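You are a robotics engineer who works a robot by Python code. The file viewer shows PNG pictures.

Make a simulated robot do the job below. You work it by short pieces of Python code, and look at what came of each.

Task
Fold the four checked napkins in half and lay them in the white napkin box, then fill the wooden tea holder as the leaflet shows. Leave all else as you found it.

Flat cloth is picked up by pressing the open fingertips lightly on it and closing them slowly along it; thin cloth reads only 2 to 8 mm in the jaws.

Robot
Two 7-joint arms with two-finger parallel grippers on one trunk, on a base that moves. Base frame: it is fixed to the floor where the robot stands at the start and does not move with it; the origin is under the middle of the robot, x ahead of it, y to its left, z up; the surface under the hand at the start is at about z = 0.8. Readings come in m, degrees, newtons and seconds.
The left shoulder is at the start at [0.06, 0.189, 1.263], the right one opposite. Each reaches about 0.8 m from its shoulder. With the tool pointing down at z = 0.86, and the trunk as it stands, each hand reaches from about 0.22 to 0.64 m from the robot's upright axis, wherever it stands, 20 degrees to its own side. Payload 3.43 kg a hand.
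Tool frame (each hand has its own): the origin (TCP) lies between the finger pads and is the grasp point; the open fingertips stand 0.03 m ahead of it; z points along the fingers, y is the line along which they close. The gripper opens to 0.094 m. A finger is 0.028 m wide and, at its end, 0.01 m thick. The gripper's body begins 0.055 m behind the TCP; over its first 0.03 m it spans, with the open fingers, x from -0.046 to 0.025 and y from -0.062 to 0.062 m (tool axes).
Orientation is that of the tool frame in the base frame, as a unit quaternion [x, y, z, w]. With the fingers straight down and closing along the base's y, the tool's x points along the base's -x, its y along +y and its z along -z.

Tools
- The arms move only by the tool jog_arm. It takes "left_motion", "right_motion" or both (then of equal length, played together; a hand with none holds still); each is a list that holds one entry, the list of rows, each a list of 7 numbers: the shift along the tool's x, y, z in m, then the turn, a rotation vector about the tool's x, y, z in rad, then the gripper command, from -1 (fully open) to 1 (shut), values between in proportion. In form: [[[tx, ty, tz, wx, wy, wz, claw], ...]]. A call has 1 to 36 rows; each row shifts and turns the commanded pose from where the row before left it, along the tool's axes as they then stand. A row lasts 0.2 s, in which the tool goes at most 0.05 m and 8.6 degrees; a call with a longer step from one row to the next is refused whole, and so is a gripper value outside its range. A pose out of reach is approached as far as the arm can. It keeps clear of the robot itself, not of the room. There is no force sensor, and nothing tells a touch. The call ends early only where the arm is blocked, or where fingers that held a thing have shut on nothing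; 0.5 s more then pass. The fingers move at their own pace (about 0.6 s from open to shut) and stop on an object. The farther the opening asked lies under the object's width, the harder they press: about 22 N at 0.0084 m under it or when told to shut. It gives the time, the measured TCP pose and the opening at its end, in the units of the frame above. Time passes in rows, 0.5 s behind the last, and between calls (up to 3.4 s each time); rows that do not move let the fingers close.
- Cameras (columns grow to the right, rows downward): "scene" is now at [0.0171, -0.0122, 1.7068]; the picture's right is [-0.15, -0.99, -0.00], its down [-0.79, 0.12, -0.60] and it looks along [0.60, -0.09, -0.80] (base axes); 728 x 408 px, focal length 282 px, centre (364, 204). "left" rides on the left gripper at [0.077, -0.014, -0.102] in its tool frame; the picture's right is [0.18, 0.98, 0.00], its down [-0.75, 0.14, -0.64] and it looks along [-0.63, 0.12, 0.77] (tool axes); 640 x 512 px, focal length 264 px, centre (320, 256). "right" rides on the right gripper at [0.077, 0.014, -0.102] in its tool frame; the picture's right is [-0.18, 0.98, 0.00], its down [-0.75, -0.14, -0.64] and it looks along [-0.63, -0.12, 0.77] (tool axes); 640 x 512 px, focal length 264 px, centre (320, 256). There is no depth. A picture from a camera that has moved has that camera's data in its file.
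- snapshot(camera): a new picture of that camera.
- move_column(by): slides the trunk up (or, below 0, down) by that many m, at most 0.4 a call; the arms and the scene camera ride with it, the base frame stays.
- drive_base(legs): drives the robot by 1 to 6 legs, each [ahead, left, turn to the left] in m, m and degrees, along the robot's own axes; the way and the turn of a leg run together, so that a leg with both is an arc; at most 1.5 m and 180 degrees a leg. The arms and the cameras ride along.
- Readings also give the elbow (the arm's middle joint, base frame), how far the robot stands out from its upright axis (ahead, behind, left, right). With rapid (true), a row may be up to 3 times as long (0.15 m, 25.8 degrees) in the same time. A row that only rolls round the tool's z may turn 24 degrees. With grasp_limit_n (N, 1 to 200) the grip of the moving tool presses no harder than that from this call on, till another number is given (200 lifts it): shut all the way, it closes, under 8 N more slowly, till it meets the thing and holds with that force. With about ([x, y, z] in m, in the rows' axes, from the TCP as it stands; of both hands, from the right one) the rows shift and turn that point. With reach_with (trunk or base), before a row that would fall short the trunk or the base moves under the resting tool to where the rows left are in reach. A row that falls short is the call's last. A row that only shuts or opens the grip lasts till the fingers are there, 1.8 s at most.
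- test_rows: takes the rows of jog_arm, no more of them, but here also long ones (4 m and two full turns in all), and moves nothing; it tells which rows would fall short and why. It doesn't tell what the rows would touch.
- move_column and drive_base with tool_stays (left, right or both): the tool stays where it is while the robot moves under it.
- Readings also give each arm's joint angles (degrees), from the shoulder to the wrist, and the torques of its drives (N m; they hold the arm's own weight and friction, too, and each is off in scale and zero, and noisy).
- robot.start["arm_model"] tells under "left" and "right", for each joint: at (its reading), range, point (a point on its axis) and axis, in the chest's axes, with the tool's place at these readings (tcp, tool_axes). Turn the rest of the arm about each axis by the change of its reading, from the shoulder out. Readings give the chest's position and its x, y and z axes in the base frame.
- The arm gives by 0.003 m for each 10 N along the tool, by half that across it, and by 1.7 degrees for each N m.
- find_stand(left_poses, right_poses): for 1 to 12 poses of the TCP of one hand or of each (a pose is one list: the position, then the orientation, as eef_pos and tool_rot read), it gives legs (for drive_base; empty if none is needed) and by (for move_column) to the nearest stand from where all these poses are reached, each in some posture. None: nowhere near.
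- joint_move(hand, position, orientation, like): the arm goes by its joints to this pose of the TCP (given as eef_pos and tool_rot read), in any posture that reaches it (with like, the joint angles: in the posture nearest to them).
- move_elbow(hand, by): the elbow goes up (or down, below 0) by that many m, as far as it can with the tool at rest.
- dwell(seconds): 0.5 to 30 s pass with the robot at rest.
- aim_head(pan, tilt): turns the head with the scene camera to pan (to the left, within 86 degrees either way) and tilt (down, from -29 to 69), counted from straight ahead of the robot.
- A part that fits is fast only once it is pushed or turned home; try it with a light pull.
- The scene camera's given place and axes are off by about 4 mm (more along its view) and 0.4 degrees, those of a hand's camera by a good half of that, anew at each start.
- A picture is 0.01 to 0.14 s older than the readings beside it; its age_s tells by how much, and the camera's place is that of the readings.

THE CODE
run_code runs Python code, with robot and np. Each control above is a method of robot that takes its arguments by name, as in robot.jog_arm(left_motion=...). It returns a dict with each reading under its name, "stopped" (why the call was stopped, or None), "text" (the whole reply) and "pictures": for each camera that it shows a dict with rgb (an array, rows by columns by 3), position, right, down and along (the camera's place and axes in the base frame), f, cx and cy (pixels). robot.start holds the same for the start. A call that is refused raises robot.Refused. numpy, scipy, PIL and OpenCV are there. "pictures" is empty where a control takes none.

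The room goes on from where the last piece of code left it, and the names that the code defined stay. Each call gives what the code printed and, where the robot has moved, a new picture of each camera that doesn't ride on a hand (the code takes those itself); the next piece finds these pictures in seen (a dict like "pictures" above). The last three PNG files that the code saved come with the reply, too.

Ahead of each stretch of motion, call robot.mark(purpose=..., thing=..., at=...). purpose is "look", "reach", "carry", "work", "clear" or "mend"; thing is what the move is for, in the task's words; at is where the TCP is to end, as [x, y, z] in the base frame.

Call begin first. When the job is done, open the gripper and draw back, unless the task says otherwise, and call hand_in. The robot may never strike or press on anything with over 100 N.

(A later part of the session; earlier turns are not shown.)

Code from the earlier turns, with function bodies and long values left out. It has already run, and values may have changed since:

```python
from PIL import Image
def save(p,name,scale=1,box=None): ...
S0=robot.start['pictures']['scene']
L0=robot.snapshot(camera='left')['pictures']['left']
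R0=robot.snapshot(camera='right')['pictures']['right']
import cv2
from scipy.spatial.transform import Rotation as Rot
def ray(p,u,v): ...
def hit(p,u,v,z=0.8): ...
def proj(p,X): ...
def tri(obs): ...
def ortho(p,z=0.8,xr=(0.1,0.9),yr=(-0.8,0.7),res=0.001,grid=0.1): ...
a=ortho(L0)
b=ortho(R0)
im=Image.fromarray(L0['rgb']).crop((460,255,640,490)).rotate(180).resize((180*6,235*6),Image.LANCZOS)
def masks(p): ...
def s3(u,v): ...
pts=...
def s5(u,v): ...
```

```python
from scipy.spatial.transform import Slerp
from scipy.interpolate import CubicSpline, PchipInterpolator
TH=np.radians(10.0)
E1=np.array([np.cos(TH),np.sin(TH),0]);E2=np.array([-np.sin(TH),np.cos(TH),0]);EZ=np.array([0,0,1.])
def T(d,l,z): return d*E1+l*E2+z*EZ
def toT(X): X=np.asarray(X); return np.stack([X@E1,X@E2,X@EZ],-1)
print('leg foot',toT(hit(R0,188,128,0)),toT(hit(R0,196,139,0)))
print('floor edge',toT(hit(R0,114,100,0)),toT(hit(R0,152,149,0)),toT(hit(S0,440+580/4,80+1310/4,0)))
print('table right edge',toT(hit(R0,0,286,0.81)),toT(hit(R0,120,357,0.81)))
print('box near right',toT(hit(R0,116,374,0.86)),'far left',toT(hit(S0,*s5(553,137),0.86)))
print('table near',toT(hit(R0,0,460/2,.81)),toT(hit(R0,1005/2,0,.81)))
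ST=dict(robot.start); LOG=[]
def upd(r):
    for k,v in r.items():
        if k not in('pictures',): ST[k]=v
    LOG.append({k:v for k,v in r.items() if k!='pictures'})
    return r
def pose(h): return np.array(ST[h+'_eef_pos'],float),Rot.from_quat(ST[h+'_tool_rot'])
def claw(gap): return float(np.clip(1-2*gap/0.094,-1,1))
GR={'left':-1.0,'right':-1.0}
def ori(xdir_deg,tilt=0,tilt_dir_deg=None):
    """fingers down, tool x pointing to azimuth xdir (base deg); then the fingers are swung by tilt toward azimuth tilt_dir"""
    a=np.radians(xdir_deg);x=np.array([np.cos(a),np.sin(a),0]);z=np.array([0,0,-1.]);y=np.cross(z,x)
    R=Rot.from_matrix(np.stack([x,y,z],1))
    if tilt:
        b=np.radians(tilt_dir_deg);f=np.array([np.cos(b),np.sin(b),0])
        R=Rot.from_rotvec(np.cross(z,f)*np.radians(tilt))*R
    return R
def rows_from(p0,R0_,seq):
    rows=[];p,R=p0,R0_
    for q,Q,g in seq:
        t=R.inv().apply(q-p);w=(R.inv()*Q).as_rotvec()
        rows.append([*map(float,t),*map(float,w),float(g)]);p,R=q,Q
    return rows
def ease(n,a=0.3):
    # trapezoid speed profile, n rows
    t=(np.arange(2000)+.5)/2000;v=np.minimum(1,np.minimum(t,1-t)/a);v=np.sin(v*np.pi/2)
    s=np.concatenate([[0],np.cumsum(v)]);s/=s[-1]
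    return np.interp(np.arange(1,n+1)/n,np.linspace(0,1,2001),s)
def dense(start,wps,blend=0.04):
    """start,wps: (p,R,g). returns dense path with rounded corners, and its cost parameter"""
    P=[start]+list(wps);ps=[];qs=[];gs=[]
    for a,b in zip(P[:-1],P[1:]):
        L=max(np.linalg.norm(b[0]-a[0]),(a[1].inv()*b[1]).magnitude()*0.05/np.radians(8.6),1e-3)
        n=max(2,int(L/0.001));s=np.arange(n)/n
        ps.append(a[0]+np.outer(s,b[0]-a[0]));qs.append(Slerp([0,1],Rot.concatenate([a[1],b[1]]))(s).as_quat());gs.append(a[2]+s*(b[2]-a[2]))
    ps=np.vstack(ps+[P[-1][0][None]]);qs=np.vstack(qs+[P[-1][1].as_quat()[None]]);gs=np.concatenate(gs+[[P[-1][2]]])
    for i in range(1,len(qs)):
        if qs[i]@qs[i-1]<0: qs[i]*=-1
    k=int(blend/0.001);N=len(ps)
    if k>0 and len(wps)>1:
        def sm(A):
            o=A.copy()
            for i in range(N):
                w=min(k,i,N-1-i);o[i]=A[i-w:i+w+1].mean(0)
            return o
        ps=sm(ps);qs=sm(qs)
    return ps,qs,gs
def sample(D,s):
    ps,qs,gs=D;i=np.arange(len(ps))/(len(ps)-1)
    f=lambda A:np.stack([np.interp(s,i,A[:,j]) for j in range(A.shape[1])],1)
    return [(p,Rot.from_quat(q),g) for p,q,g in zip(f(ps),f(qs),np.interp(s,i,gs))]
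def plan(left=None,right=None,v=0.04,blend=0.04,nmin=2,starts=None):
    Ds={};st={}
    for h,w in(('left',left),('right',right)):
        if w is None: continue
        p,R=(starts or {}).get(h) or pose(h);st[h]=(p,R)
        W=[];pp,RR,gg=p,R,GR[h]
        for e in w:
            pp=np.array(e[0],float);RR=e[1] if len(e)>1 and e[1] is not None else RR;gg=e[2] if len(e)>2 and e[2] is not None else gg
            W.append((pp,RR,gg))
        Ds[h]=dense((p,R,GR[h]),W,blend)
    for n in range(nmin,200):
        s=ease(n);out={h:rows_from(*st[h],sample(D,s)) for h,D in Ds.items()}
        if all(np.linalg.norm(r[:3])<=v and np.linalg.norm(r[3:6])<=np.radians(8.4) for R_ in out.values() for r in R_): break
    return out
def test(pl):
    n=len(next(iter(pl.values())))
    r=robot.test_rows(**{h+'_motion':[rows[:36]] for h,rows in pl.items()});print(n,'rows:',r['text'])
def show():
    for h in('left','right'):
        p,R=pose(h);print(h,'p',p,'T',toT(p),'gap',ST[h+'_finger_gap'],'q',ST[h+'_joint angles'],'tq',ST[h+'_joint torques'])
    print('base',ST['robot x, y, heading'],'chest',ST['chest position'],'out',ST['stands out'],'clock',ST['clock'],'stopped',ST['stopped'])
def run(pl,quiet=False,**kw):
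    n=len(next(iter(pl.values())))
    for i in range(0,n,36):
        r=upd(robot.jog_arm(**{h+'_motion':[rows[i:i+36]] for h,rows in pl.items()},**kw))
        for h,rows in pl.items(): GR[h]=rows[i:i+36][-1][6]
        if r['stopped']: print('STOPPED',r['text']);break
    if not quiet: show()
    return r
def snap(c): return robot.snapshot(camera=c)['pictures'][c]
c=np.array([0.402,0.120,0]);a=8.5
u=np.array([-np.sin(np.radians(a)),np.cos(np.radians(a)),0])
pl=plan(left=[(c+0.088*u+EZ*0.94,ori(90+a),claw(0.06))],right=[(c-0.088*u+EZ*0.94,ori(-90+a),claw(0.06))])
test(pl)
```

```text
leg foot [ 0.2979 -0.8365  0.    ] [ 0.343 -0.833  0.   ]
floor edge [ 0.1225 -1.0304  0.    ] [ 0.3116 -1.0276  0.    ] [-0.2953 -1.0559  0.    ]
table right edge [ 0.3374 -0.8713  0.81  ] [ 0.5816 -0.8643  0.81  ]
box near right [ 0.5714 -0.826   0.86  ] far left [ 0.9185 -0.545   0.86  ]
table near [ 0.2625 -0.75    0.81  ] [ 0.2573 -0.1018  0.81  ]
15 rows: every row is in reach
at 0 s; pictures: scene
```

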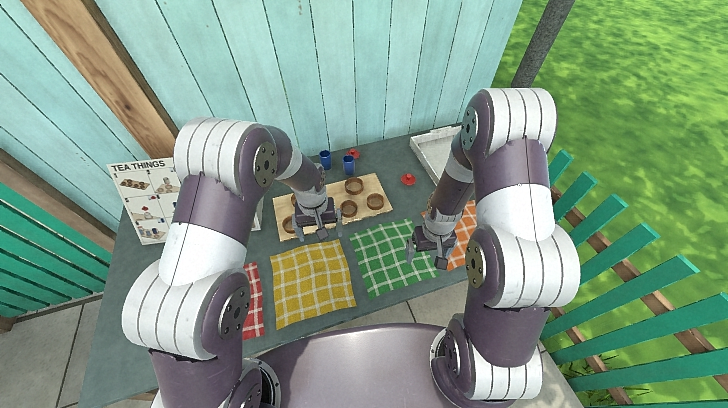

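```python
robot.mark(purpose='reach',thing='yellow checked napkin',at=[0.402,0.12,0.84])
r=run(pl)
L1=snap('left');R1=snap('right');S1=snap('scene')
save(L1,'l.png',2);save(R1,'r.png',2);save(S1,'s.png',3,(90,80,600,400))
```

```text
left p [0.3875 0.2073 0.94  ] T [0.4176 0.1369 0.94  ] gap 0.0598 q [3.2, 38.1, 31.4, 103.4, 1.5, 7.1, -86.3] tq [0.99, -11.82, -7.12, 0.35, 0.08, 0.02, 0.15]
right p [0.4141 0.0332 0.9412] T [ 0.4136 -0.0392  0.9412] gap 0.0598 q [-32.1, 51.7, 16.9, 90.1, 0.4, 21.2, -66.6] tq [0.14, -13.32, -7.81, -2.33, 0.04, -0.12, 0.06]
base [0.0055, 0.0016, -0.1] chest [0.0024, 0.001, 1.2625] out [0.47, 0.23, 0.31, 0.28] clock 4.1 stopped None
at 4 s; pictures: scene, l.png, r.png, s.png
```

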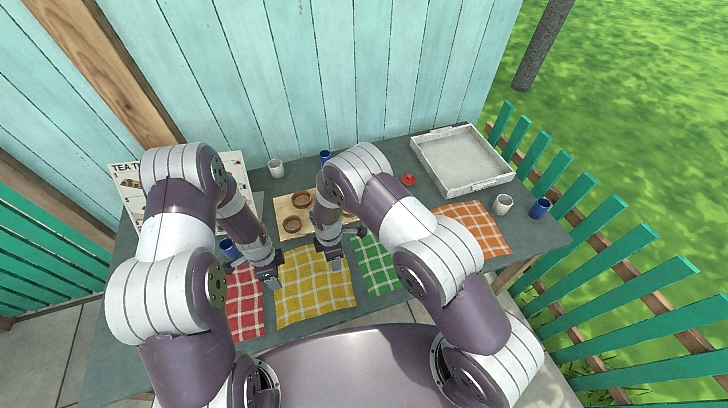

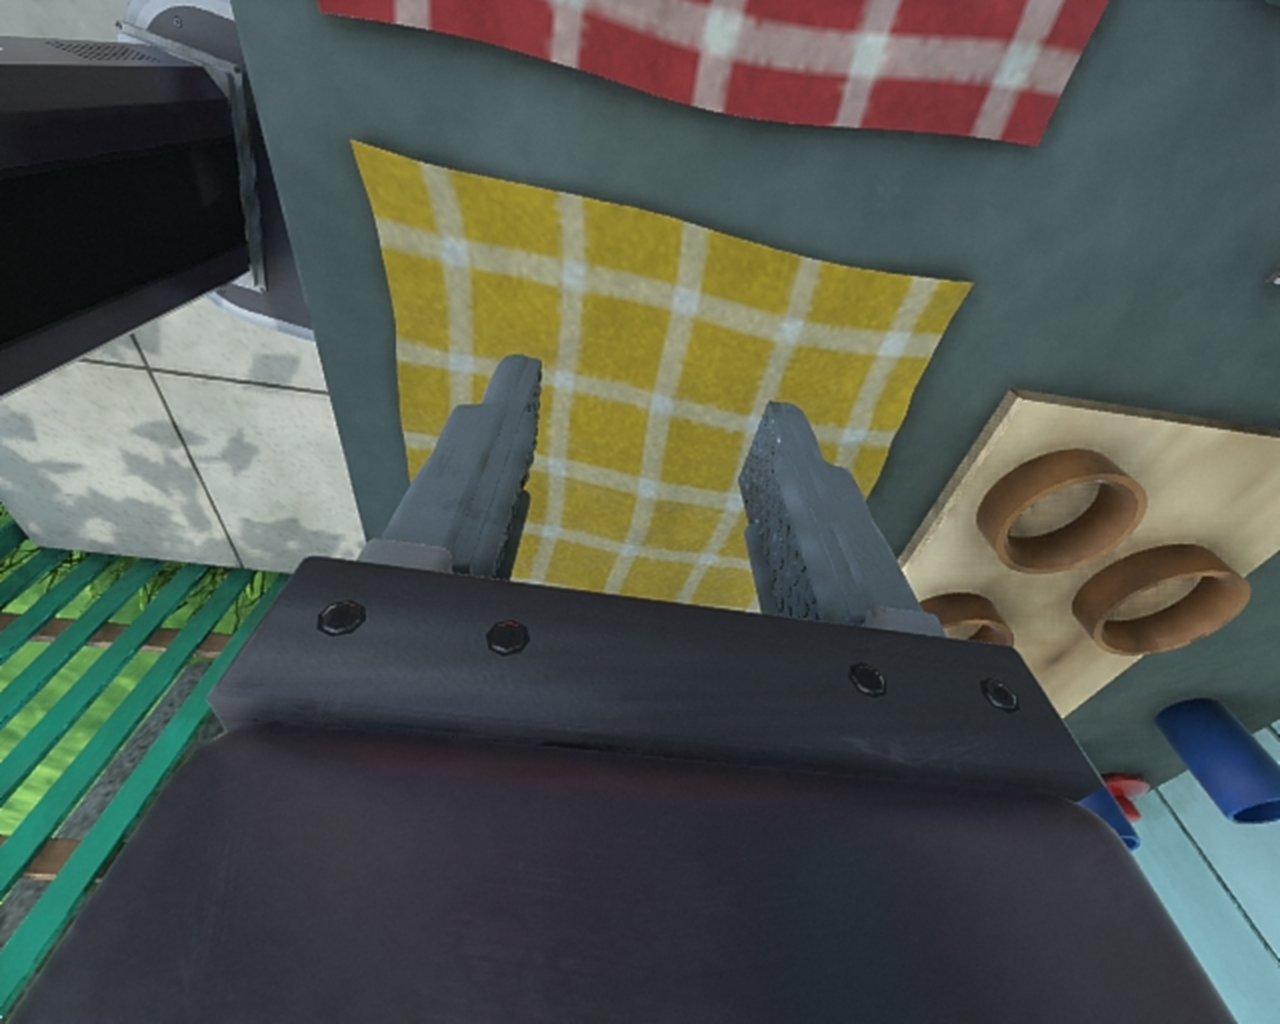

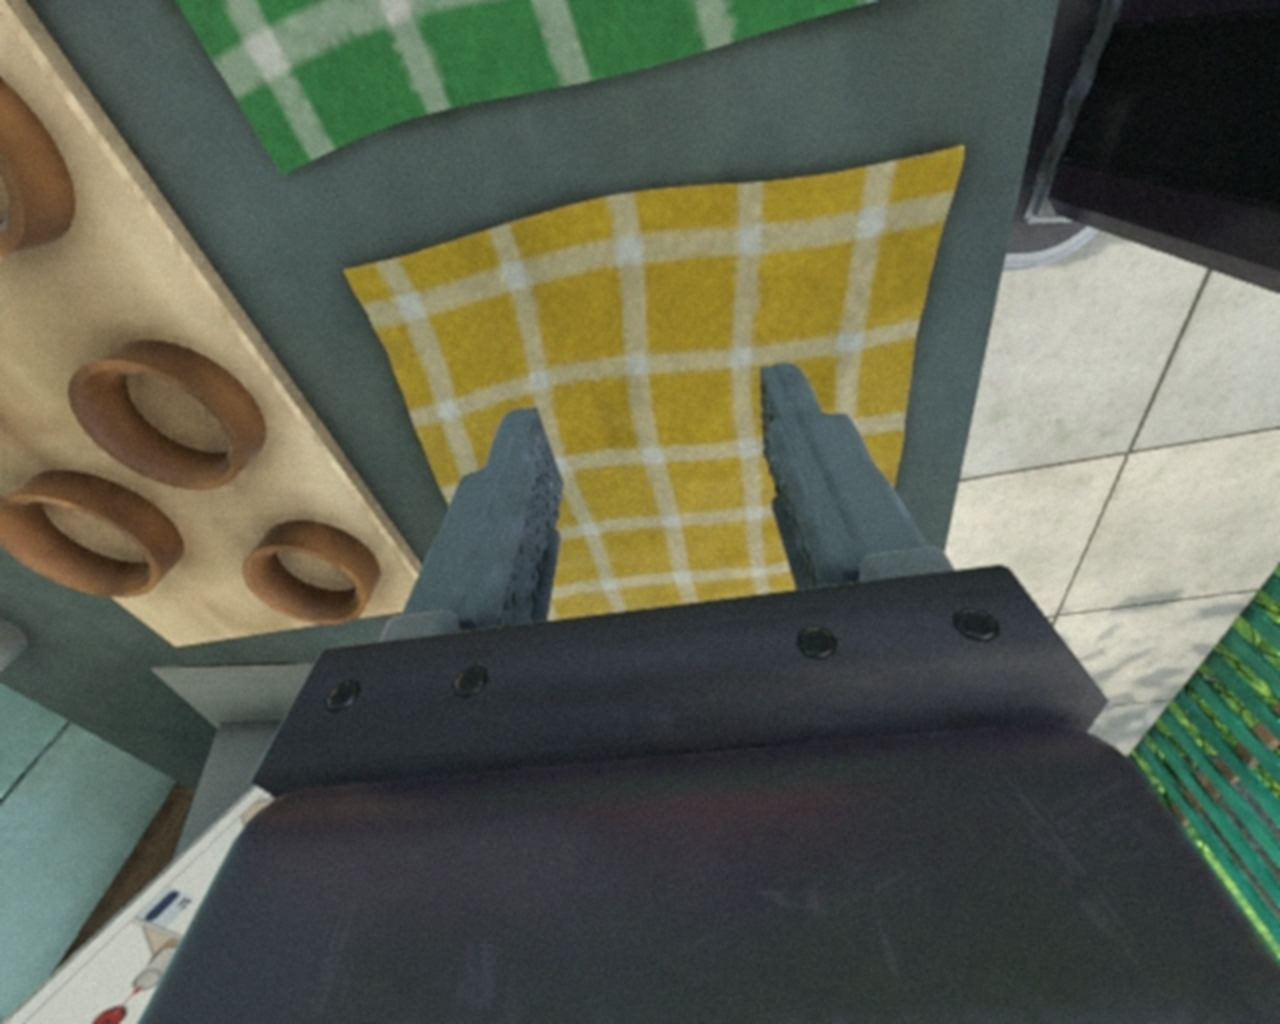

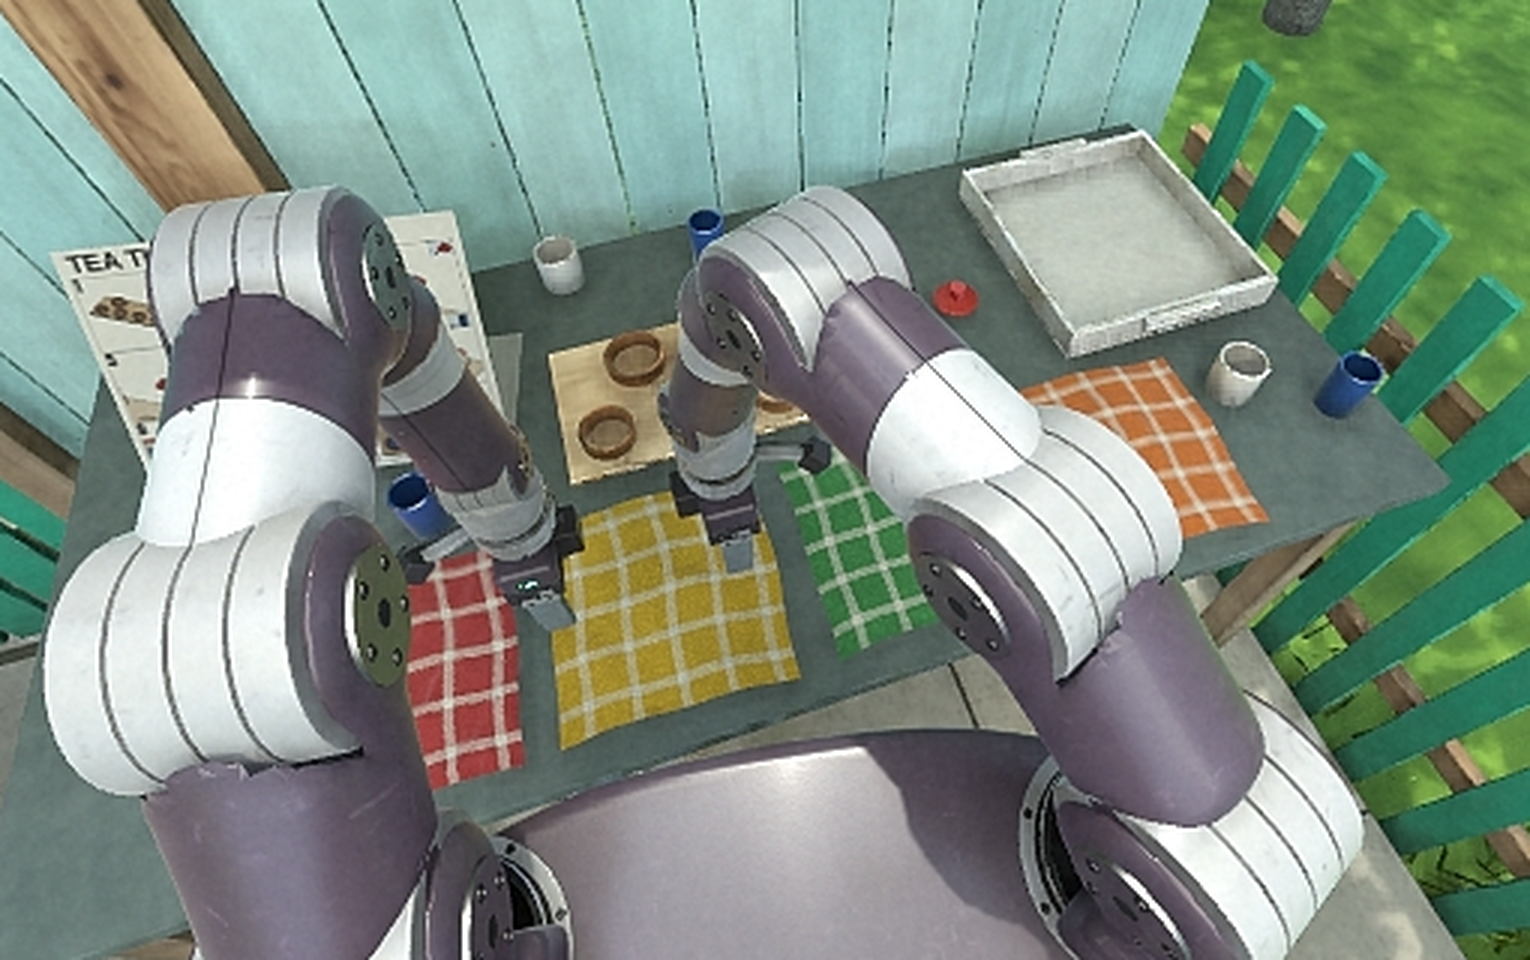

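```python
from scipy.ndimage import gaussian_filter, maximum_filter
def orthoT(p,z,dr,lr,res=0.001,grid=None):
    ds=dr[1]-(np.arange(int(round((dr[1]-dr[0])/res)))+.5)*res;ls=lr[1]-(np.arange(int(round((lr[1]-lr[0])/res)))+.5)*res
    Lg,Dg=np.meshgrid(ls,ds)
    P=Dg[...,None]*E1+Lg[...,None]*E2+z*EZ
    uv=proj(p,P).astype(np.float32);w=(P-np.array(p['position']))@np.array(p['along']);uv[w<0.01]=-100
    im=np.ascontiguousarray(cv2.remap(p['rgb'],uv[...,0]-.5,uv[...,1]-.5,cv2.INTER_CUBIC))
    if grid:
        ov=im.copy()
        for x in np.arange(np.ceil(dr[0]/grid)*grid,dr[1],grid):
            r=int(round((dr[1]-x)/res));cv2.line(ov,(0,r),(im.shape[1],r),(0,255,255),1);cv2.putText(ov,'%.2f'%x,(2,r-2),0,0.45,(0,255,255),1)
        for y in np.arange(np.ceil(lr[0]/grid)*grid,lr[1],grid):
            c_=int(round((lr[1]-y)/res));cv2.line(ov,(c_,0),(c_,im.shape[0]),(0,255,255),1);cv2.putText(ov,'%.2f'%y,(c_+2,12),0,0.45,(0,255,255),1)
        im=cv2.addWeighted(im,.35,ov,.65,0)
    return im
def crossings(p,z,dr,lr,res=0.001):
    im=orthoT(p,z,dr,lr,res).astype(float)
    w=im.min(2);g=gaussian_filter(w,4)
    hsv=cv2.cvtColor(im.astype(np.uint8),cv2.COLOR_RGB2HSV);sat=hsv[...,1]>95
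    # cross score: bright centre, saturated four diagonal cells
    pk=(g==maximum_filter(g,25));out=[]
    for r,c_ in zip(*np.nonzero(pk)):
        if r<18 or c_<18 or r>=g.shape[0]-18 or c_>=g.shape[1]-18: continue
        q=[sat[r+a*14-2:r+a*14+3,c_+b*14-2:c_+b*14+3].mean() for a in(-1,1) for b in(-1,1)]
        if min(q)<0.7 or g[r,c_]<100: continue
        dy=(g[r+1,c_]-g[r-1,c_])/2/(2*g[r,c_]-g[r+1,c_]-g[r-1,c_]+1e-9);dx=(g[r,c_+1]-g[r,c_-1])/2/(2*g[r,c_]-g[r,c_+1]-g[r,c_-1]+1e-9)
        X=T(dr[1]-(r+dy+.5)*res,lr[1]-(c_+dx+.5)*res,z);out.append((X,proj(p,X)))
    return out
dr=(0.26,0.6);lr=(-0.7,0.5)
views={'S0':S0,'S1':S1,'L0':L0,'R0':R0,'L1':L1,'R1':R1}
CR={k:crossings(p,0.81,dr,lr) for k,p in views.items()}
ims=[]
for k,p in views.items():
    im=orthoT(p,0.81,dr,lr,grid=0.1)
    for X,uv in CR[k]:
        t=toT(X);cv2.circle(im,(int((lr[1]-t[1])/.001),int((dr[1]-t[0])/.001)),3,(255,0,255),-1)
    ims.append(im);print(k,len(CR[k]))
Image.fromarray(np.vstack(ims[1:])).save('a.png')
```

```text
S0 57
S1 46
L0 55
R0 41
L1 9
R1 14
at 4 s; pictures: a.png
```

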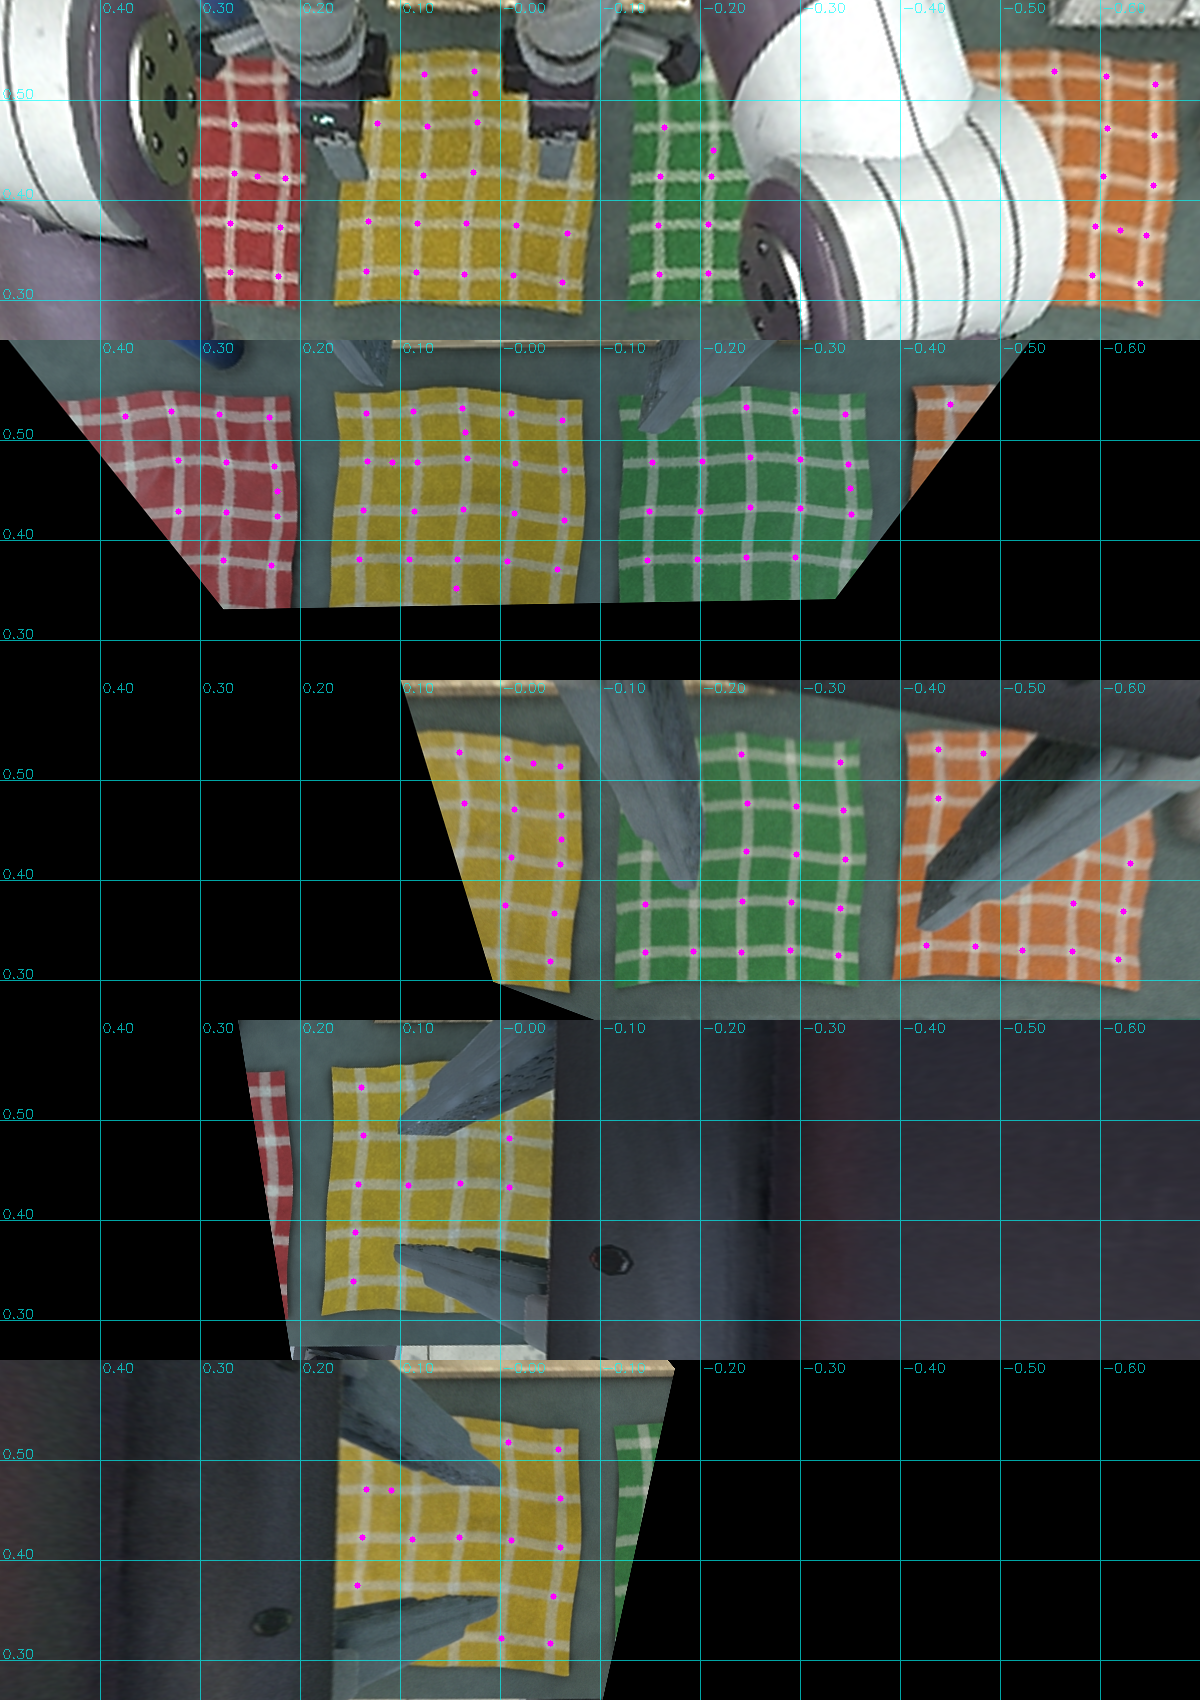

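```python
from scipy.optimize import least_squares
def tracks(CR,rad=0.018):
    tr=[]
    for k,lst in CR.items():
        for X,uv in lst:
            for t in tr:
                if k not in t['o'] and np.linalg.norm(t['X']-X)<rad: t['o'][k]=uv;t['Xs'].append(X);t['X']=np.mean(t['Xs'],0);break
            else: tr.append({'X':X,'Xs':[X],'o':{k:uv}})
    return [t for t in tr if len(t['o'])>=2]
TR=tracks(CR)
# keep real crossings only (a track with neighbours ~5cm away)
TR=[t for t in TR if all((np.linalg.norm(t['X']-s['X'])>0.035) or len(s['o'])<len(t['o']) or s is t for s in TR)]
print(len(TR))
def corr(p,mount,world=None):
    A=np.stack([p['right'],p['down'],p['along']],1);U,_,V=np.linalg.svd(A);A=U@V
    pos=np.array(p['position'])+A@mount[3:6];A=A@Rot.from_rotvec(mount[:3]).as_matrix()
    if world is not None: pos=pos+world[3:6];A=Rot.from_rotvec(world[:3]).as_matrix()@A
    q=dict(p);q.update(position=pos,right=A[:,0],down=A[:,1],along=A[:,2]);return q
keys=list(views)
def unpack(x):
    M={'S':x[0:6],'L':x[6:12],'R':x[12:18]};Cm={'L':x[18:21],'R':x[21:24],'S':np.zeros(3)};z=x[24]
    W={k:x[25+6*i:31+6*i].copy() for i,k in enumerate(keys)}
    return M,Cm,z,W,x[25+6*len(keys):].reshape(-1,2)
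def cams(x):
    M,Cm,z,W,P=unpack(x)
    return {k:corr(views[k],M[k[0]],W[k]+np.r_[0,0,0,Cm[k[0]]]) for k in keys}
def res(x):
    M,Cm,z,W,P=unpack(x);C=cams(x);r=[]
    P3=np.c_[P,np.full(len(P),z)]
    for k in keys:
        idx=[i for i,t in enumerate(TR) if k in t['o']]
        e=(proj(C[k],P3[idx])-np.array([TR[i]['o'][k] for i in idx])).ravel()/0.5
        r.append(np.sign(e)*np.sqrt(2*(np.sqrt(1+e*e)-1)))
    d=np.radians
    r+= [M['S'][:3]/d(.3),M['S'][3:]/.003,M['L'][:3]/d(.2),M['L'][3:]/.0018,M['R'][:3]/d(.2),M['R'][3:]/.0018,Cm['L']/.002,Cm['R']/.002]
    for k in keys: r+=[W[k][:3]/d(.25 if k[0]!='S' else .1),W[k][3:]/(.0015 if k[0]!='S' else .001)]
    return np.concatenate(r)
x0=np.r_[np.zeros(24),0.81,np.zeros(6*len(keys)),np.array([t['X'][:2] for t in TR]).ravel()]
sol=least_squares(res,x0,x_scale=0.001)
M,Cm,z,W,P=unpack(sol.x)
cov=np.linalg.inv(sol.jac.T@sol.jac)
print('z',z,'+-',np.sqrt(cov[24,24]),'cost',sol.cost,len(sol.fun))
for k in M: print(k,np.degrees(M[k][:3]),M[k][3:],Cm[k])
for k in W: print(k,np.degrees(W[k][:3]),W[k][3:])
def mark_tips(p,h,gap,pp=None,R=None,sc=4,box=(200,150,440,300)):
    if pp is None: pp,R=pose(h)
    im=np.array(Image.fromarray(p['rgb']).crop(box).resize(((box[2]-box[0])*sc,(box[3]-box[1])*sc),Image.LANCZOS))
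    for sy in(-1,1):
        for x in(-0.014,-0.007,0,0.007,0.014):
            for zz in(0.03,0.0):
                uv=proj(p,pp+R.apply([x,sy*gap/2,zz]));cv2.circle(im,(int((uv[0]-box[0])*sc),int((uv[1]-box[1])*sc)),3,(255,0,0) if zz else (0,255,0),-1)
    return im
Image.fromarray(np.vstack([mark_tips(L1,'left',0.0598),mark_tips(R1,'right',0.0598)])).save('a.png')
```

```text
54
z 0.8055631199493184 +- 0.0027792819423634934 cost 77.2812750553136 394
S [-0.0119 -0.4354 -0.1005] [-0.0034  0.0007 -0.0001] [0. 0. 0.]
L [ 0.0147 -0.0676  0.092 ] [-0.0014  0.0005  0.0005] [-0.0022  0.0001 -0.0001]
R [-0.052  -0.1302 -0.0003] [-0.0026 -0.0006 -0.0008] [ 0.0022 -0.0017  0.0003]
S0 [ 0.0258 -0.0022  0.0133] [ 0.0001  0.0001 -0.0003]
S1 [ 0.0058 -0.0012  0.0249] [-0.0001  0.0003  0.0002]
L0 [ 0.1833  0.0259 -0.0618] [ 0.0003  0.0007 -0.0002]
R0 [-0.0024 -0.0967 -0.0636] [-0.0002 -0.0003  0.0002]
L1 [-0.0269  0.174  -0.1173] [-0.0015 -0.0006  0.0002]
R1 [-0.0214 -0.1714 -0.0669] [ 0.0014 -0.0006 -0.0001]
at 4 s; pictures: a.png
```

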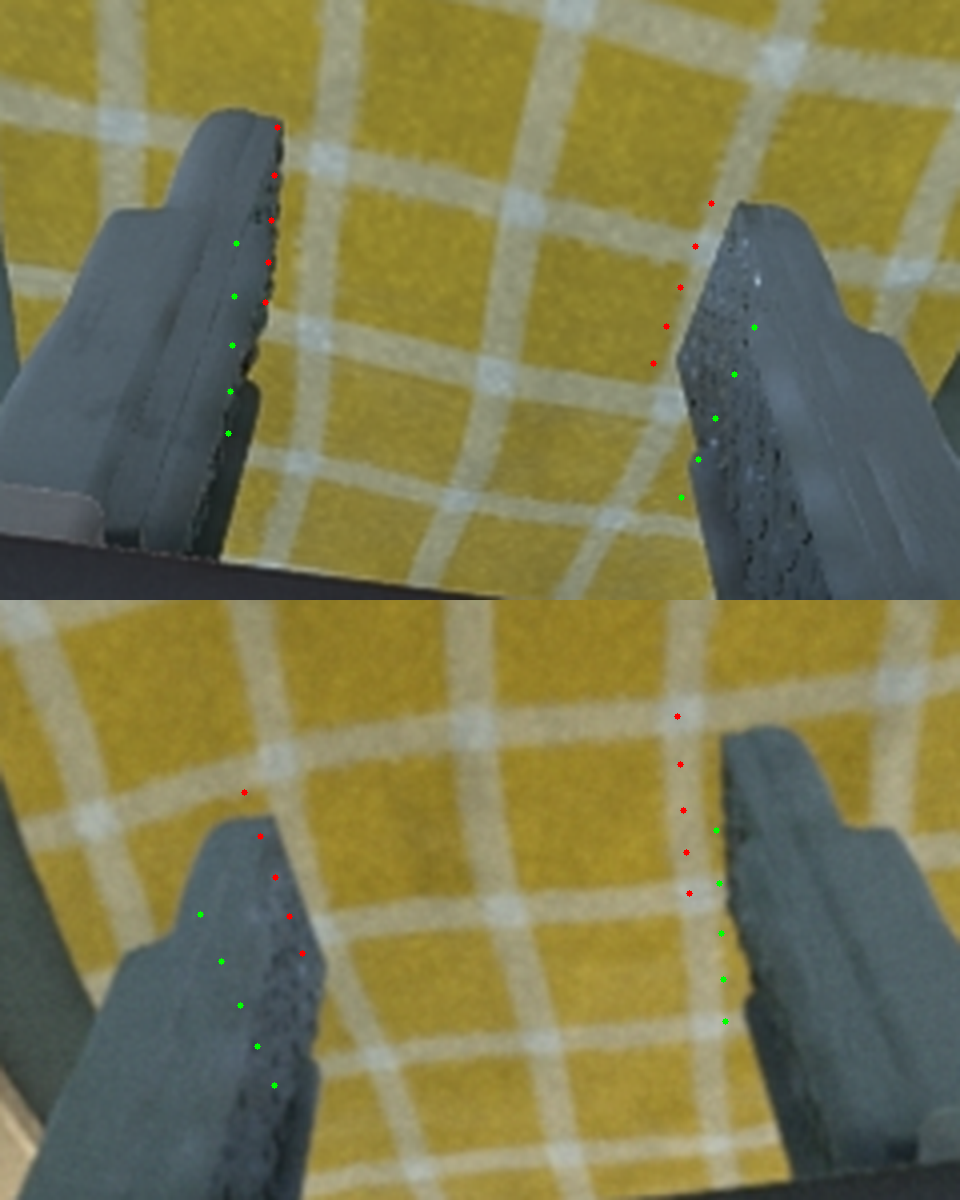

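```python
def crop(p,box,sc):
    return np.array(Image.fromarray(p['rgb']).crop(box).resize(((box[2]-box[0])*sc,(box[3]-box[1])*sc),Image.BICUBIC))
def gridcrop(p,box,sc,step=10):
    im=crop(p,box,sc).copy();ov=im.copy()
    for u in range((box[0]//step+1)*step,box[2],step):
        cv2.line(ov,((u-box[0])*sc,0),((u-box[0])*sc,im.shape[0]),(0,255,255),1);cv2.putText(ov,str(u),((u-box[0])*sc+2,11),0,0.4,(255,255,255),1)
    for v in range((box[1]//step+1)*step,box[3],step):
        cv2.line(ov,(0,(v-box[1])*sc),(im.shape[1],(v-box[1])*sc),(0,255,255),1);cv2.putText(ov,str(v),(2,(v-box[1])*sc-2),0,0.4,(255,255,255),1)
    return cv2.addWeighted(im,.55,ov,.45,0)
Image.fromarray(np.vstack([gridcrop(L0,(200,160,450,270),6),gridcrop(R0,(200,160,450,270),6)])).save('a.png')
def gam(im): return (255*(im/255.)**0.55).astype(np.uint8)
Image.fromarray(np.vstack([gam(crop(L1,(90,265,570,405),3)),gam(crop(R1,(90,265,570,405),3))])).save('b.png')
```

```text
at 4 s; pictures: a.png, b.png
```

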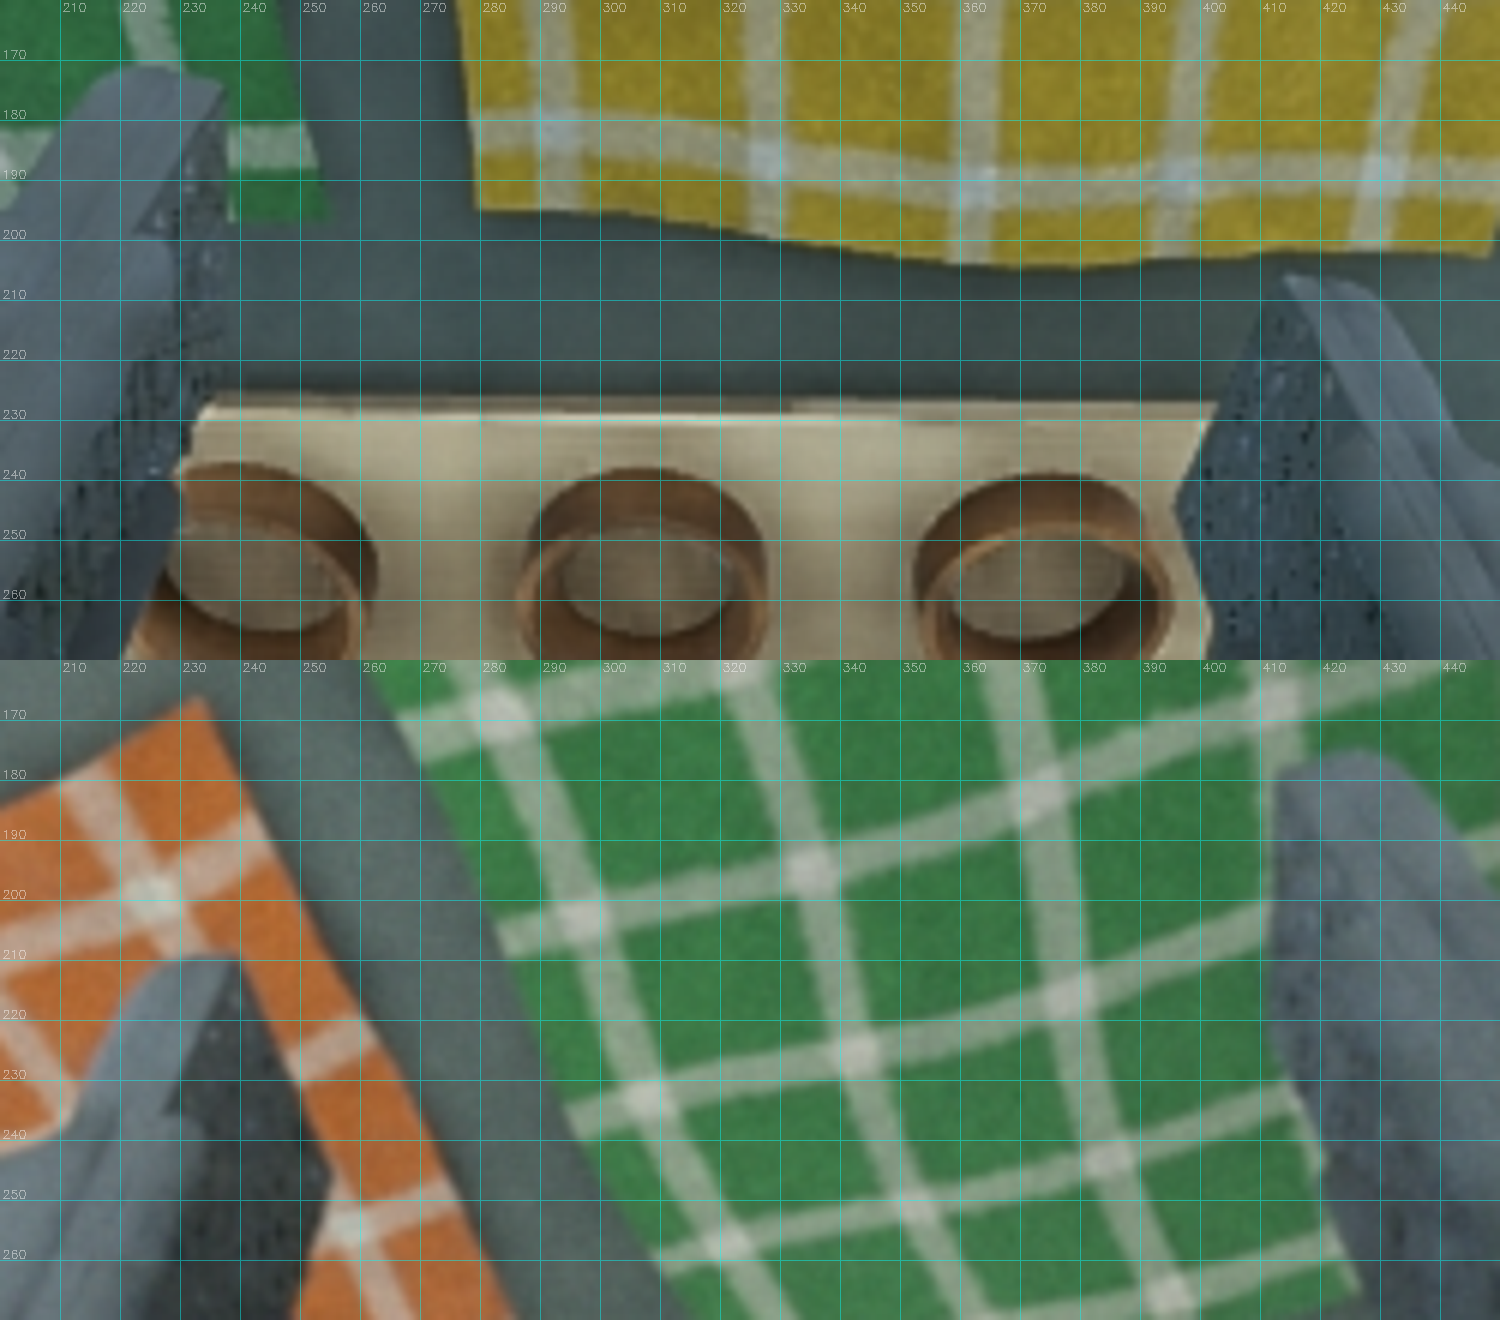

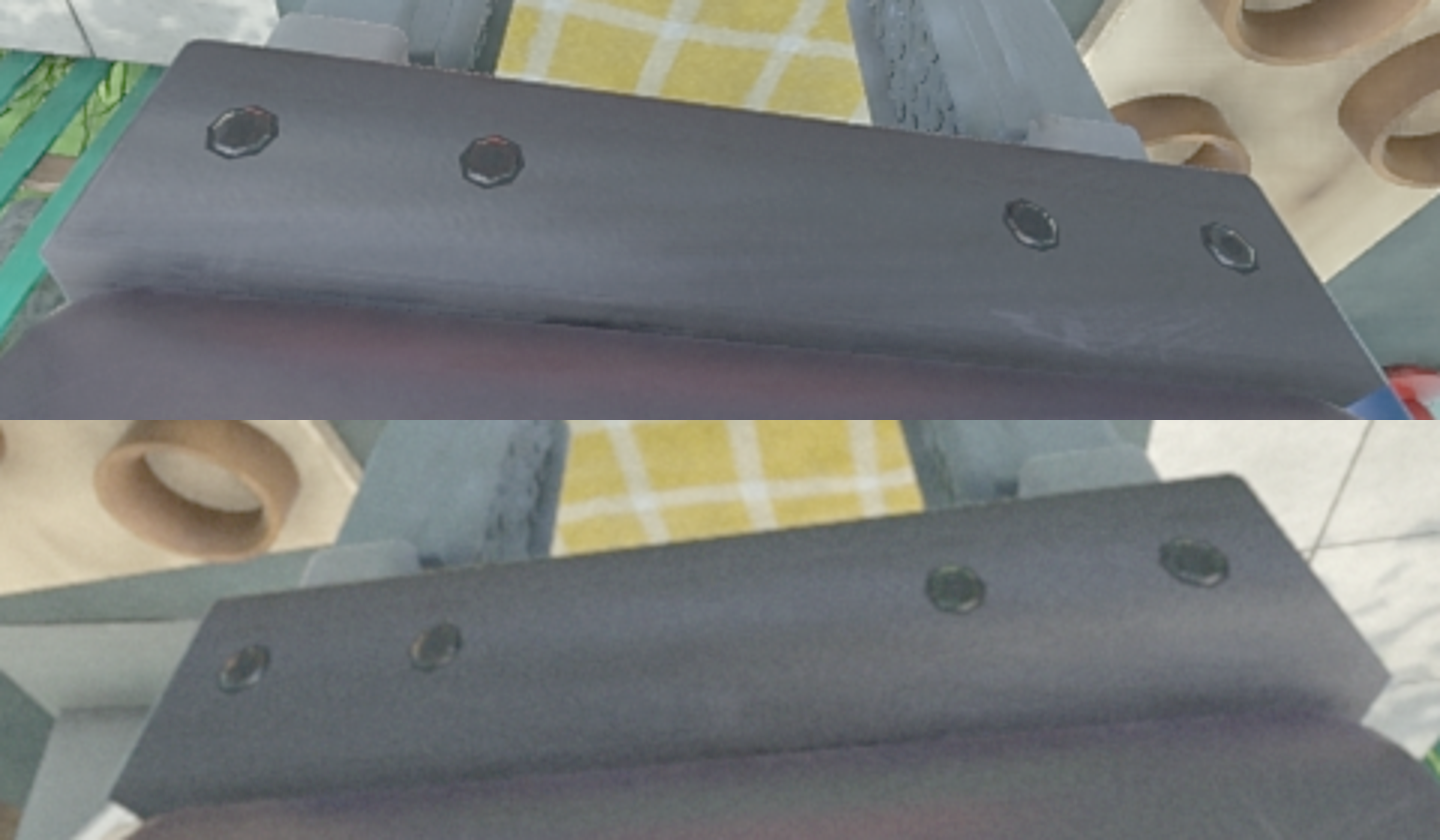

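```python
def toolcam(p,pos,R):
    q=dict(p);q.update(position=R.inv().apply(np.array(p['position'])-pos),right=R.inv().apply(p['right']),down=R.inv().apply(p['down']),along=R.inv().apply(p['along']));return q
TC={'L':toolcam(L1,*pose('left')),'R':toolcam(R1,*pose('right'))}
for k in TC: print(k,[TC[k][a] for a in('position','right','down','along')])
b3=lambda u,v,o=0:(90+u/3,265+(v-o)/3)
t4=lambda u,v,o=0:(200+u/4,150+(v-o)/4)
# (cam, kind, sign y, gap, uv)
OB=[('L','so',-1,0,b3(242,131)),('L','si',-1,0,b3(492,161)),('L','si',1,0,b3(1031,224)),('L','so',1,0,b3(1229,247)),
    ('R','so',-1,0,b3(244,667,420)),('R','si',-1,0,b3(436,647,420)),('R','si',1,0,b3(955,589,420)),('R','so',1,0,b3(1194,563,420)),
    ('L','t+',-1,.0938,(237.3,174.5)),('L','t+',1,.0938,(413.8,206.0)),('L','t-',1,.0938,(395.3,245)),
    ('R','t+',-1,.0938,(239.8,209)),('R','t+',1,.0938,(412.5,178.3)),('R','t-',-1,.0938,(255.8,246)),
    ('L','t+',-1,.0598,t4(283,121)),('L','t+',1,.0598,t4(739,202)),('L','t-',1,.0598,t4(677,359)),
    ('R','t+',-1,.0598,t4(274,816,600)),('R','t+',1,.0598,t4(722,736,600)),('R','t-',-1,.0598,t4(327,967,600))]
def res2(x):
    g=x[-8:];r=[res(x[:-8])];M=unpack(x[:-8])[0]
    for cam,kind,sy,gap,uv in OB:
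        C=corr(TC[cam],M[cam])
        X={'so':[g[0],sy*g[2],g[1]],'si':[g[0],sy*g[3],g[1]],'t+':[g[4],sy*(gap/2+g[7]),g[6]],'t-':[g[5],sy*(gap/2+g[7]),g[6]]}[kind]
        r.append((proj(C,X)-np.array(uv))/(0.4 if kind[0]=='s' else 0.8))
    r.append([(g[4]+g[5])/.001,(g[4]-g[5]-.028)/.002,(g[6]-.03)/.001,g[7]/.001])
    return np.concatenate(r)
sol2=least_squares(res2,np.r_[sol.x,0.015,-0.055,0.04,0.02,0.014,-0.014,0.03,0],x_scale=0.001)
M,Cm,z,W,P=unpack(sol2.x[:-8]);cov=np.linalg.inv(sol2.jac.T@sol2.jac)
print('z',z,'+-',np.sqrt(cov[24,24]),'cost',sol2.cost,'g',sol2.x[-8:]);print(sol2.fun[-44:].round(1))
for k in M: print(k,np.degrees(M[k][:3]),M[k][3:],Cm[k])
for k in W: print(k,np.degrees(W[k][:3]),W[k][3:])
MOUNT={'left':M['L'].copy(),'right':M['R'].copy(),'scene':M['S'].copy()}
def snap(c):
    p=robot.snapshot(camera=c)['pictures'][c];q=corr(p,MOUNT[c]);q['raw']=p;q['st']={k:ST[k] for k in ST if k not in('pictures','text','arm_model')};return q
L1c=corr(L1,MOUNT['left']);R1c=corr(R1,MOUNT['right']);S1c=corr(S1,MOUNT['scene']);S0c=corr(S0,MOUNT['scene'])
ZC=z
Image.fromarray(np.hstack([orthoT(p,ZC,(0.27,0.58),(-0.11,0.21),res=0.0006,grid=0.05) for p in(L1c,R1c,S0c)])).save('a.png')
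for p in (L1c,R1c):
    print([toT(X).round(4) for X,uv in crossings(p,ZC,(0.27,0.58),(-0.11,0.21)) if 0.39<toT(X)[0]<0.45])
```

```text
L [array([ 0.0772, -0.0145, -0.1015]), array([0.1855, 0.9827, 0.001 ]), array([-0.7531,  0.1428, -0.6422]), array([-0.6312,  0.1183,  0.7667])]
R [array([ 0.0762,  0.0148, -0.103 ]), array([-0.1838,  0.983 , -0.0017]), array([-0.7536, -0.142 , -0.6418]), array([-0.6313, -0.1166,  0.7668])]
z 0.8039954742902196 +- 0.002469857366482959 cost 83.66642729436917 g [ 0.0242 -0.0643  0.0396  0.0217  0.0135 -0.0138  0.0296  0.0011]
[ 0.1  0.7 -0.2 -0.1 -0.1 -0.3  0.1 -0.3  0.2  0.4 -0.3 -0.5 -0.3  0.2  0.2 -0.2  0.2 -0.1 -0.2 -0.3  0.3 -0.9 -0.3 -0.5  0.5  0.4  0.1  0.   0.   0.1 -0.4
  0.1  0.   0.5 -0.2 -0.5 -0.4  0.4  0.1  0.4 -0.3 -0.3 -0.4  1.1]
S [-0.0059 -0.3959 -0.1531] [-0.0031  0.0009 -0.0006] [0. 0. 0.]
L [ 0.1059 -0.1007 -0.1336] [-0.0019  0.0009  0.0016] [-0.0021  0.0001 -0.0003]
R [-0.0567 -0.1247  0.0165] [-0.0045 -0.0022 -0.0009] [ 0.0024 -0.0015  0.0003]
S0 [ 0.0222 -0.0025  0.0149] [ 0.0001  0.0001 -0.0002]
S1 [ 0.0024 -0.0005  0.0252] [-0.0001  0.0003  0.0002]
L0 [ 0.28    0.0495 -0.1695] [-0.0001  0.0004 -0.0002]
R0 [-0.0549 -0.1694 -0.0402] [ 0.0009 -0.0004  0.0003]
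L1 [-0.0028  0.1025 -0.1764] [-0.0011 -0.0004  0.0001]
R1 [-0.0461 -0.0758  0.009 ] [ 0.0004 -0.0005 -0.0001]
[array([0.4341, 0.1385, 0.804 ]), array([0.4349, 0.0343, 0.804 ]), array([0.4326, 0.0874, 0.804 ]), array([ 0.4314, -0.0157,  0.804 ])]
[array([0.4277, 0.1401, 0.804 ]), array([0.4278, 0.041 , 0.804 ]), array([0.4258, 0.0895, 0.804 ]), array([ 0.4243, -0.0122,  0.804 ]), array([ 0.4168, -0.0624,  0.804 ])]
at 4 s; pictures: a.png
```

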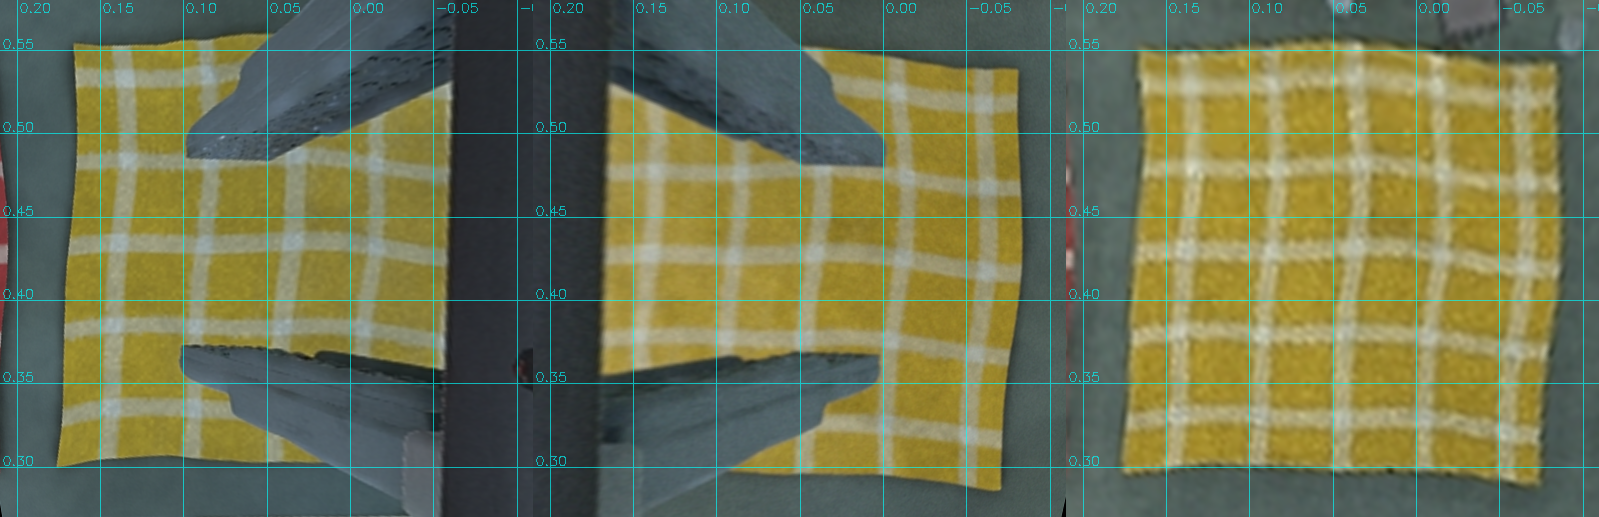

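```python
CMD={}
def go(left=None,right=None,v=0.04,blend=0.04,nmin=2,cmd=False,quiet=False,**kw):
    pl=plan(left,right,v=v,blend=blend,nmin=nmin,starts=CMD if cmd else None)
    for h,w in(('left',left),('right',right)):
        if w is not None:
            R=(CMD[h] if cmd and h in CMD else pose(h))[1]
            for e in w:
                if len(e)>1 and e[1] is not None: R=e[1]
            CMD[h]=(np.array(w[-1][0],float),R)
    r=run(pl,quiet=quiet,**kw)
    if not quiet:
        for h in pl: print(h,'err mm',((pose(h)[0]-CMD[h][0])*1000).round(1),'deg',np.degrees((pose(h)[1]*CMD[h][1].inv()).as_rotvec()).round(2))
    return r
RL=ori(98);RR=ori(-82)
go(left=[(T(0.429,0.132,0.840),RL)],right=[(T(0.4155,-0.045,0.840),RR)],v=0.03)
L2=snap('left');R2=snap('right')
save(L2,'l.png',2,(80,0,560,330));save(R2,'r.png',2,(80,0,560,330))
Image.fromarray(np.hstack([orthoT(p,ZC,(0.27,0.58),(-0.11,0.21),res=0.0006,grid=0.05) for p in(L2,R2)])).save('a.png')
for p in (L2,R2):
    print([toT(X).round(4) for X,uv in crossings(p,ZC,(0.27,0.58),(-0.11,0.21))])
for p in (L1c,R1c):
    print([toT(X).round(4) for X,uv in crossings(p,ZC,(0.27,0.58),(-0.11,0.21))])
```

```text
left p [0.3998 0.2051 0.8408] T [0.4293 0.1326 0.8408] gap 0.0598 q [2.6, 56.9, 32.7, 88.2, -2.8, 1.7, -81.8] tq [1.22, -12.51, -6.89, 0.98, 0.18, 0.11, 0.15]
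right p [0.4165 0.0276 0.8396] T [ 0.415  -0.0451  0.8396] gap 0.0598 q [-31.4, 68.2, 18.3, 77.7, -0.8, 15.6, -66.1] tq [0.33, -14.38, -8.14, -2.11, -0.09, -0.28, 0.04]
base [0.0055, 0.0016, -0.1] chest [0.0024, 0.001, 1.2625] out [0.47, 0.23, 0.31, 0.28] clock 5.7 stopped None
left err mm [0.2 0.6 0.8] deg [ 0.11 -0.4  -0.13]
right err mm [-0.5 -0.2 -0.4] deg [-0.24 -0.1   0.35]
[array([0.533 , 0.1354, 0.804 ]), array([0.4343, 0.14  , 0.804 ]), array([0.4322, 0.0877, 0.804 ]), array([0.3348, 0.144 , 0.804 ])]
[array([ 0.5181, -0.0607,  0.804 ]), array([ 0.4251, -0.0114,  0.804 ]), array([ 0.4172, -0.0628,  0.804 ]), array([ 0.3195, -0.0516,  0.804 ])]
[array([0.5326, 0.1347, 0.804 ]), array([0.4835, 0.1333, 0.804 ]), array([ 0.4815, -0.0155,  0.804 ]), array([0.4341, 0.1385, 0.804 ]), array([0.4349, 0.0343, 0.804 ]), array([0.4326, 0.0874, 0.804 ]), array([ 0.4314, -0.0157,  0.804 ]), array([0.3845, 0.1413, 0.804 ]), array([0.3352, 0.143 , 0.804 ])]
[array([ 0.5246, -0.0088,  0.804 ]), array([ 0.5174, -0.0605,  0.804 ]), array([0.477 , 0.1367, 0.804 ]), array([0.4763, 0.111 , 0.804 ]), array([ 0.4677, -0.0628,  0.804 ]), array([0.4277, 0.1401, 0.804 ]), array([0.4278, 0.041 , 0.804 ]), array([0.4258, 0.0895, 0.804 ]), array([ 0.4243, -0.0122,  0.804 ]), array([ 0.4168, -0.0624,  0.804 ]), array([0.3784, 0.1456, 0.804 ]), array([ 0.3673, -0.0555,  0.804 ]), array([ 0.3244, -0.0013,  0.804 ]), array([ 0.3189, -0.0516,  0.804 ])]
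at 6 s; pictures: scene, l.png, r.png, a.png
```

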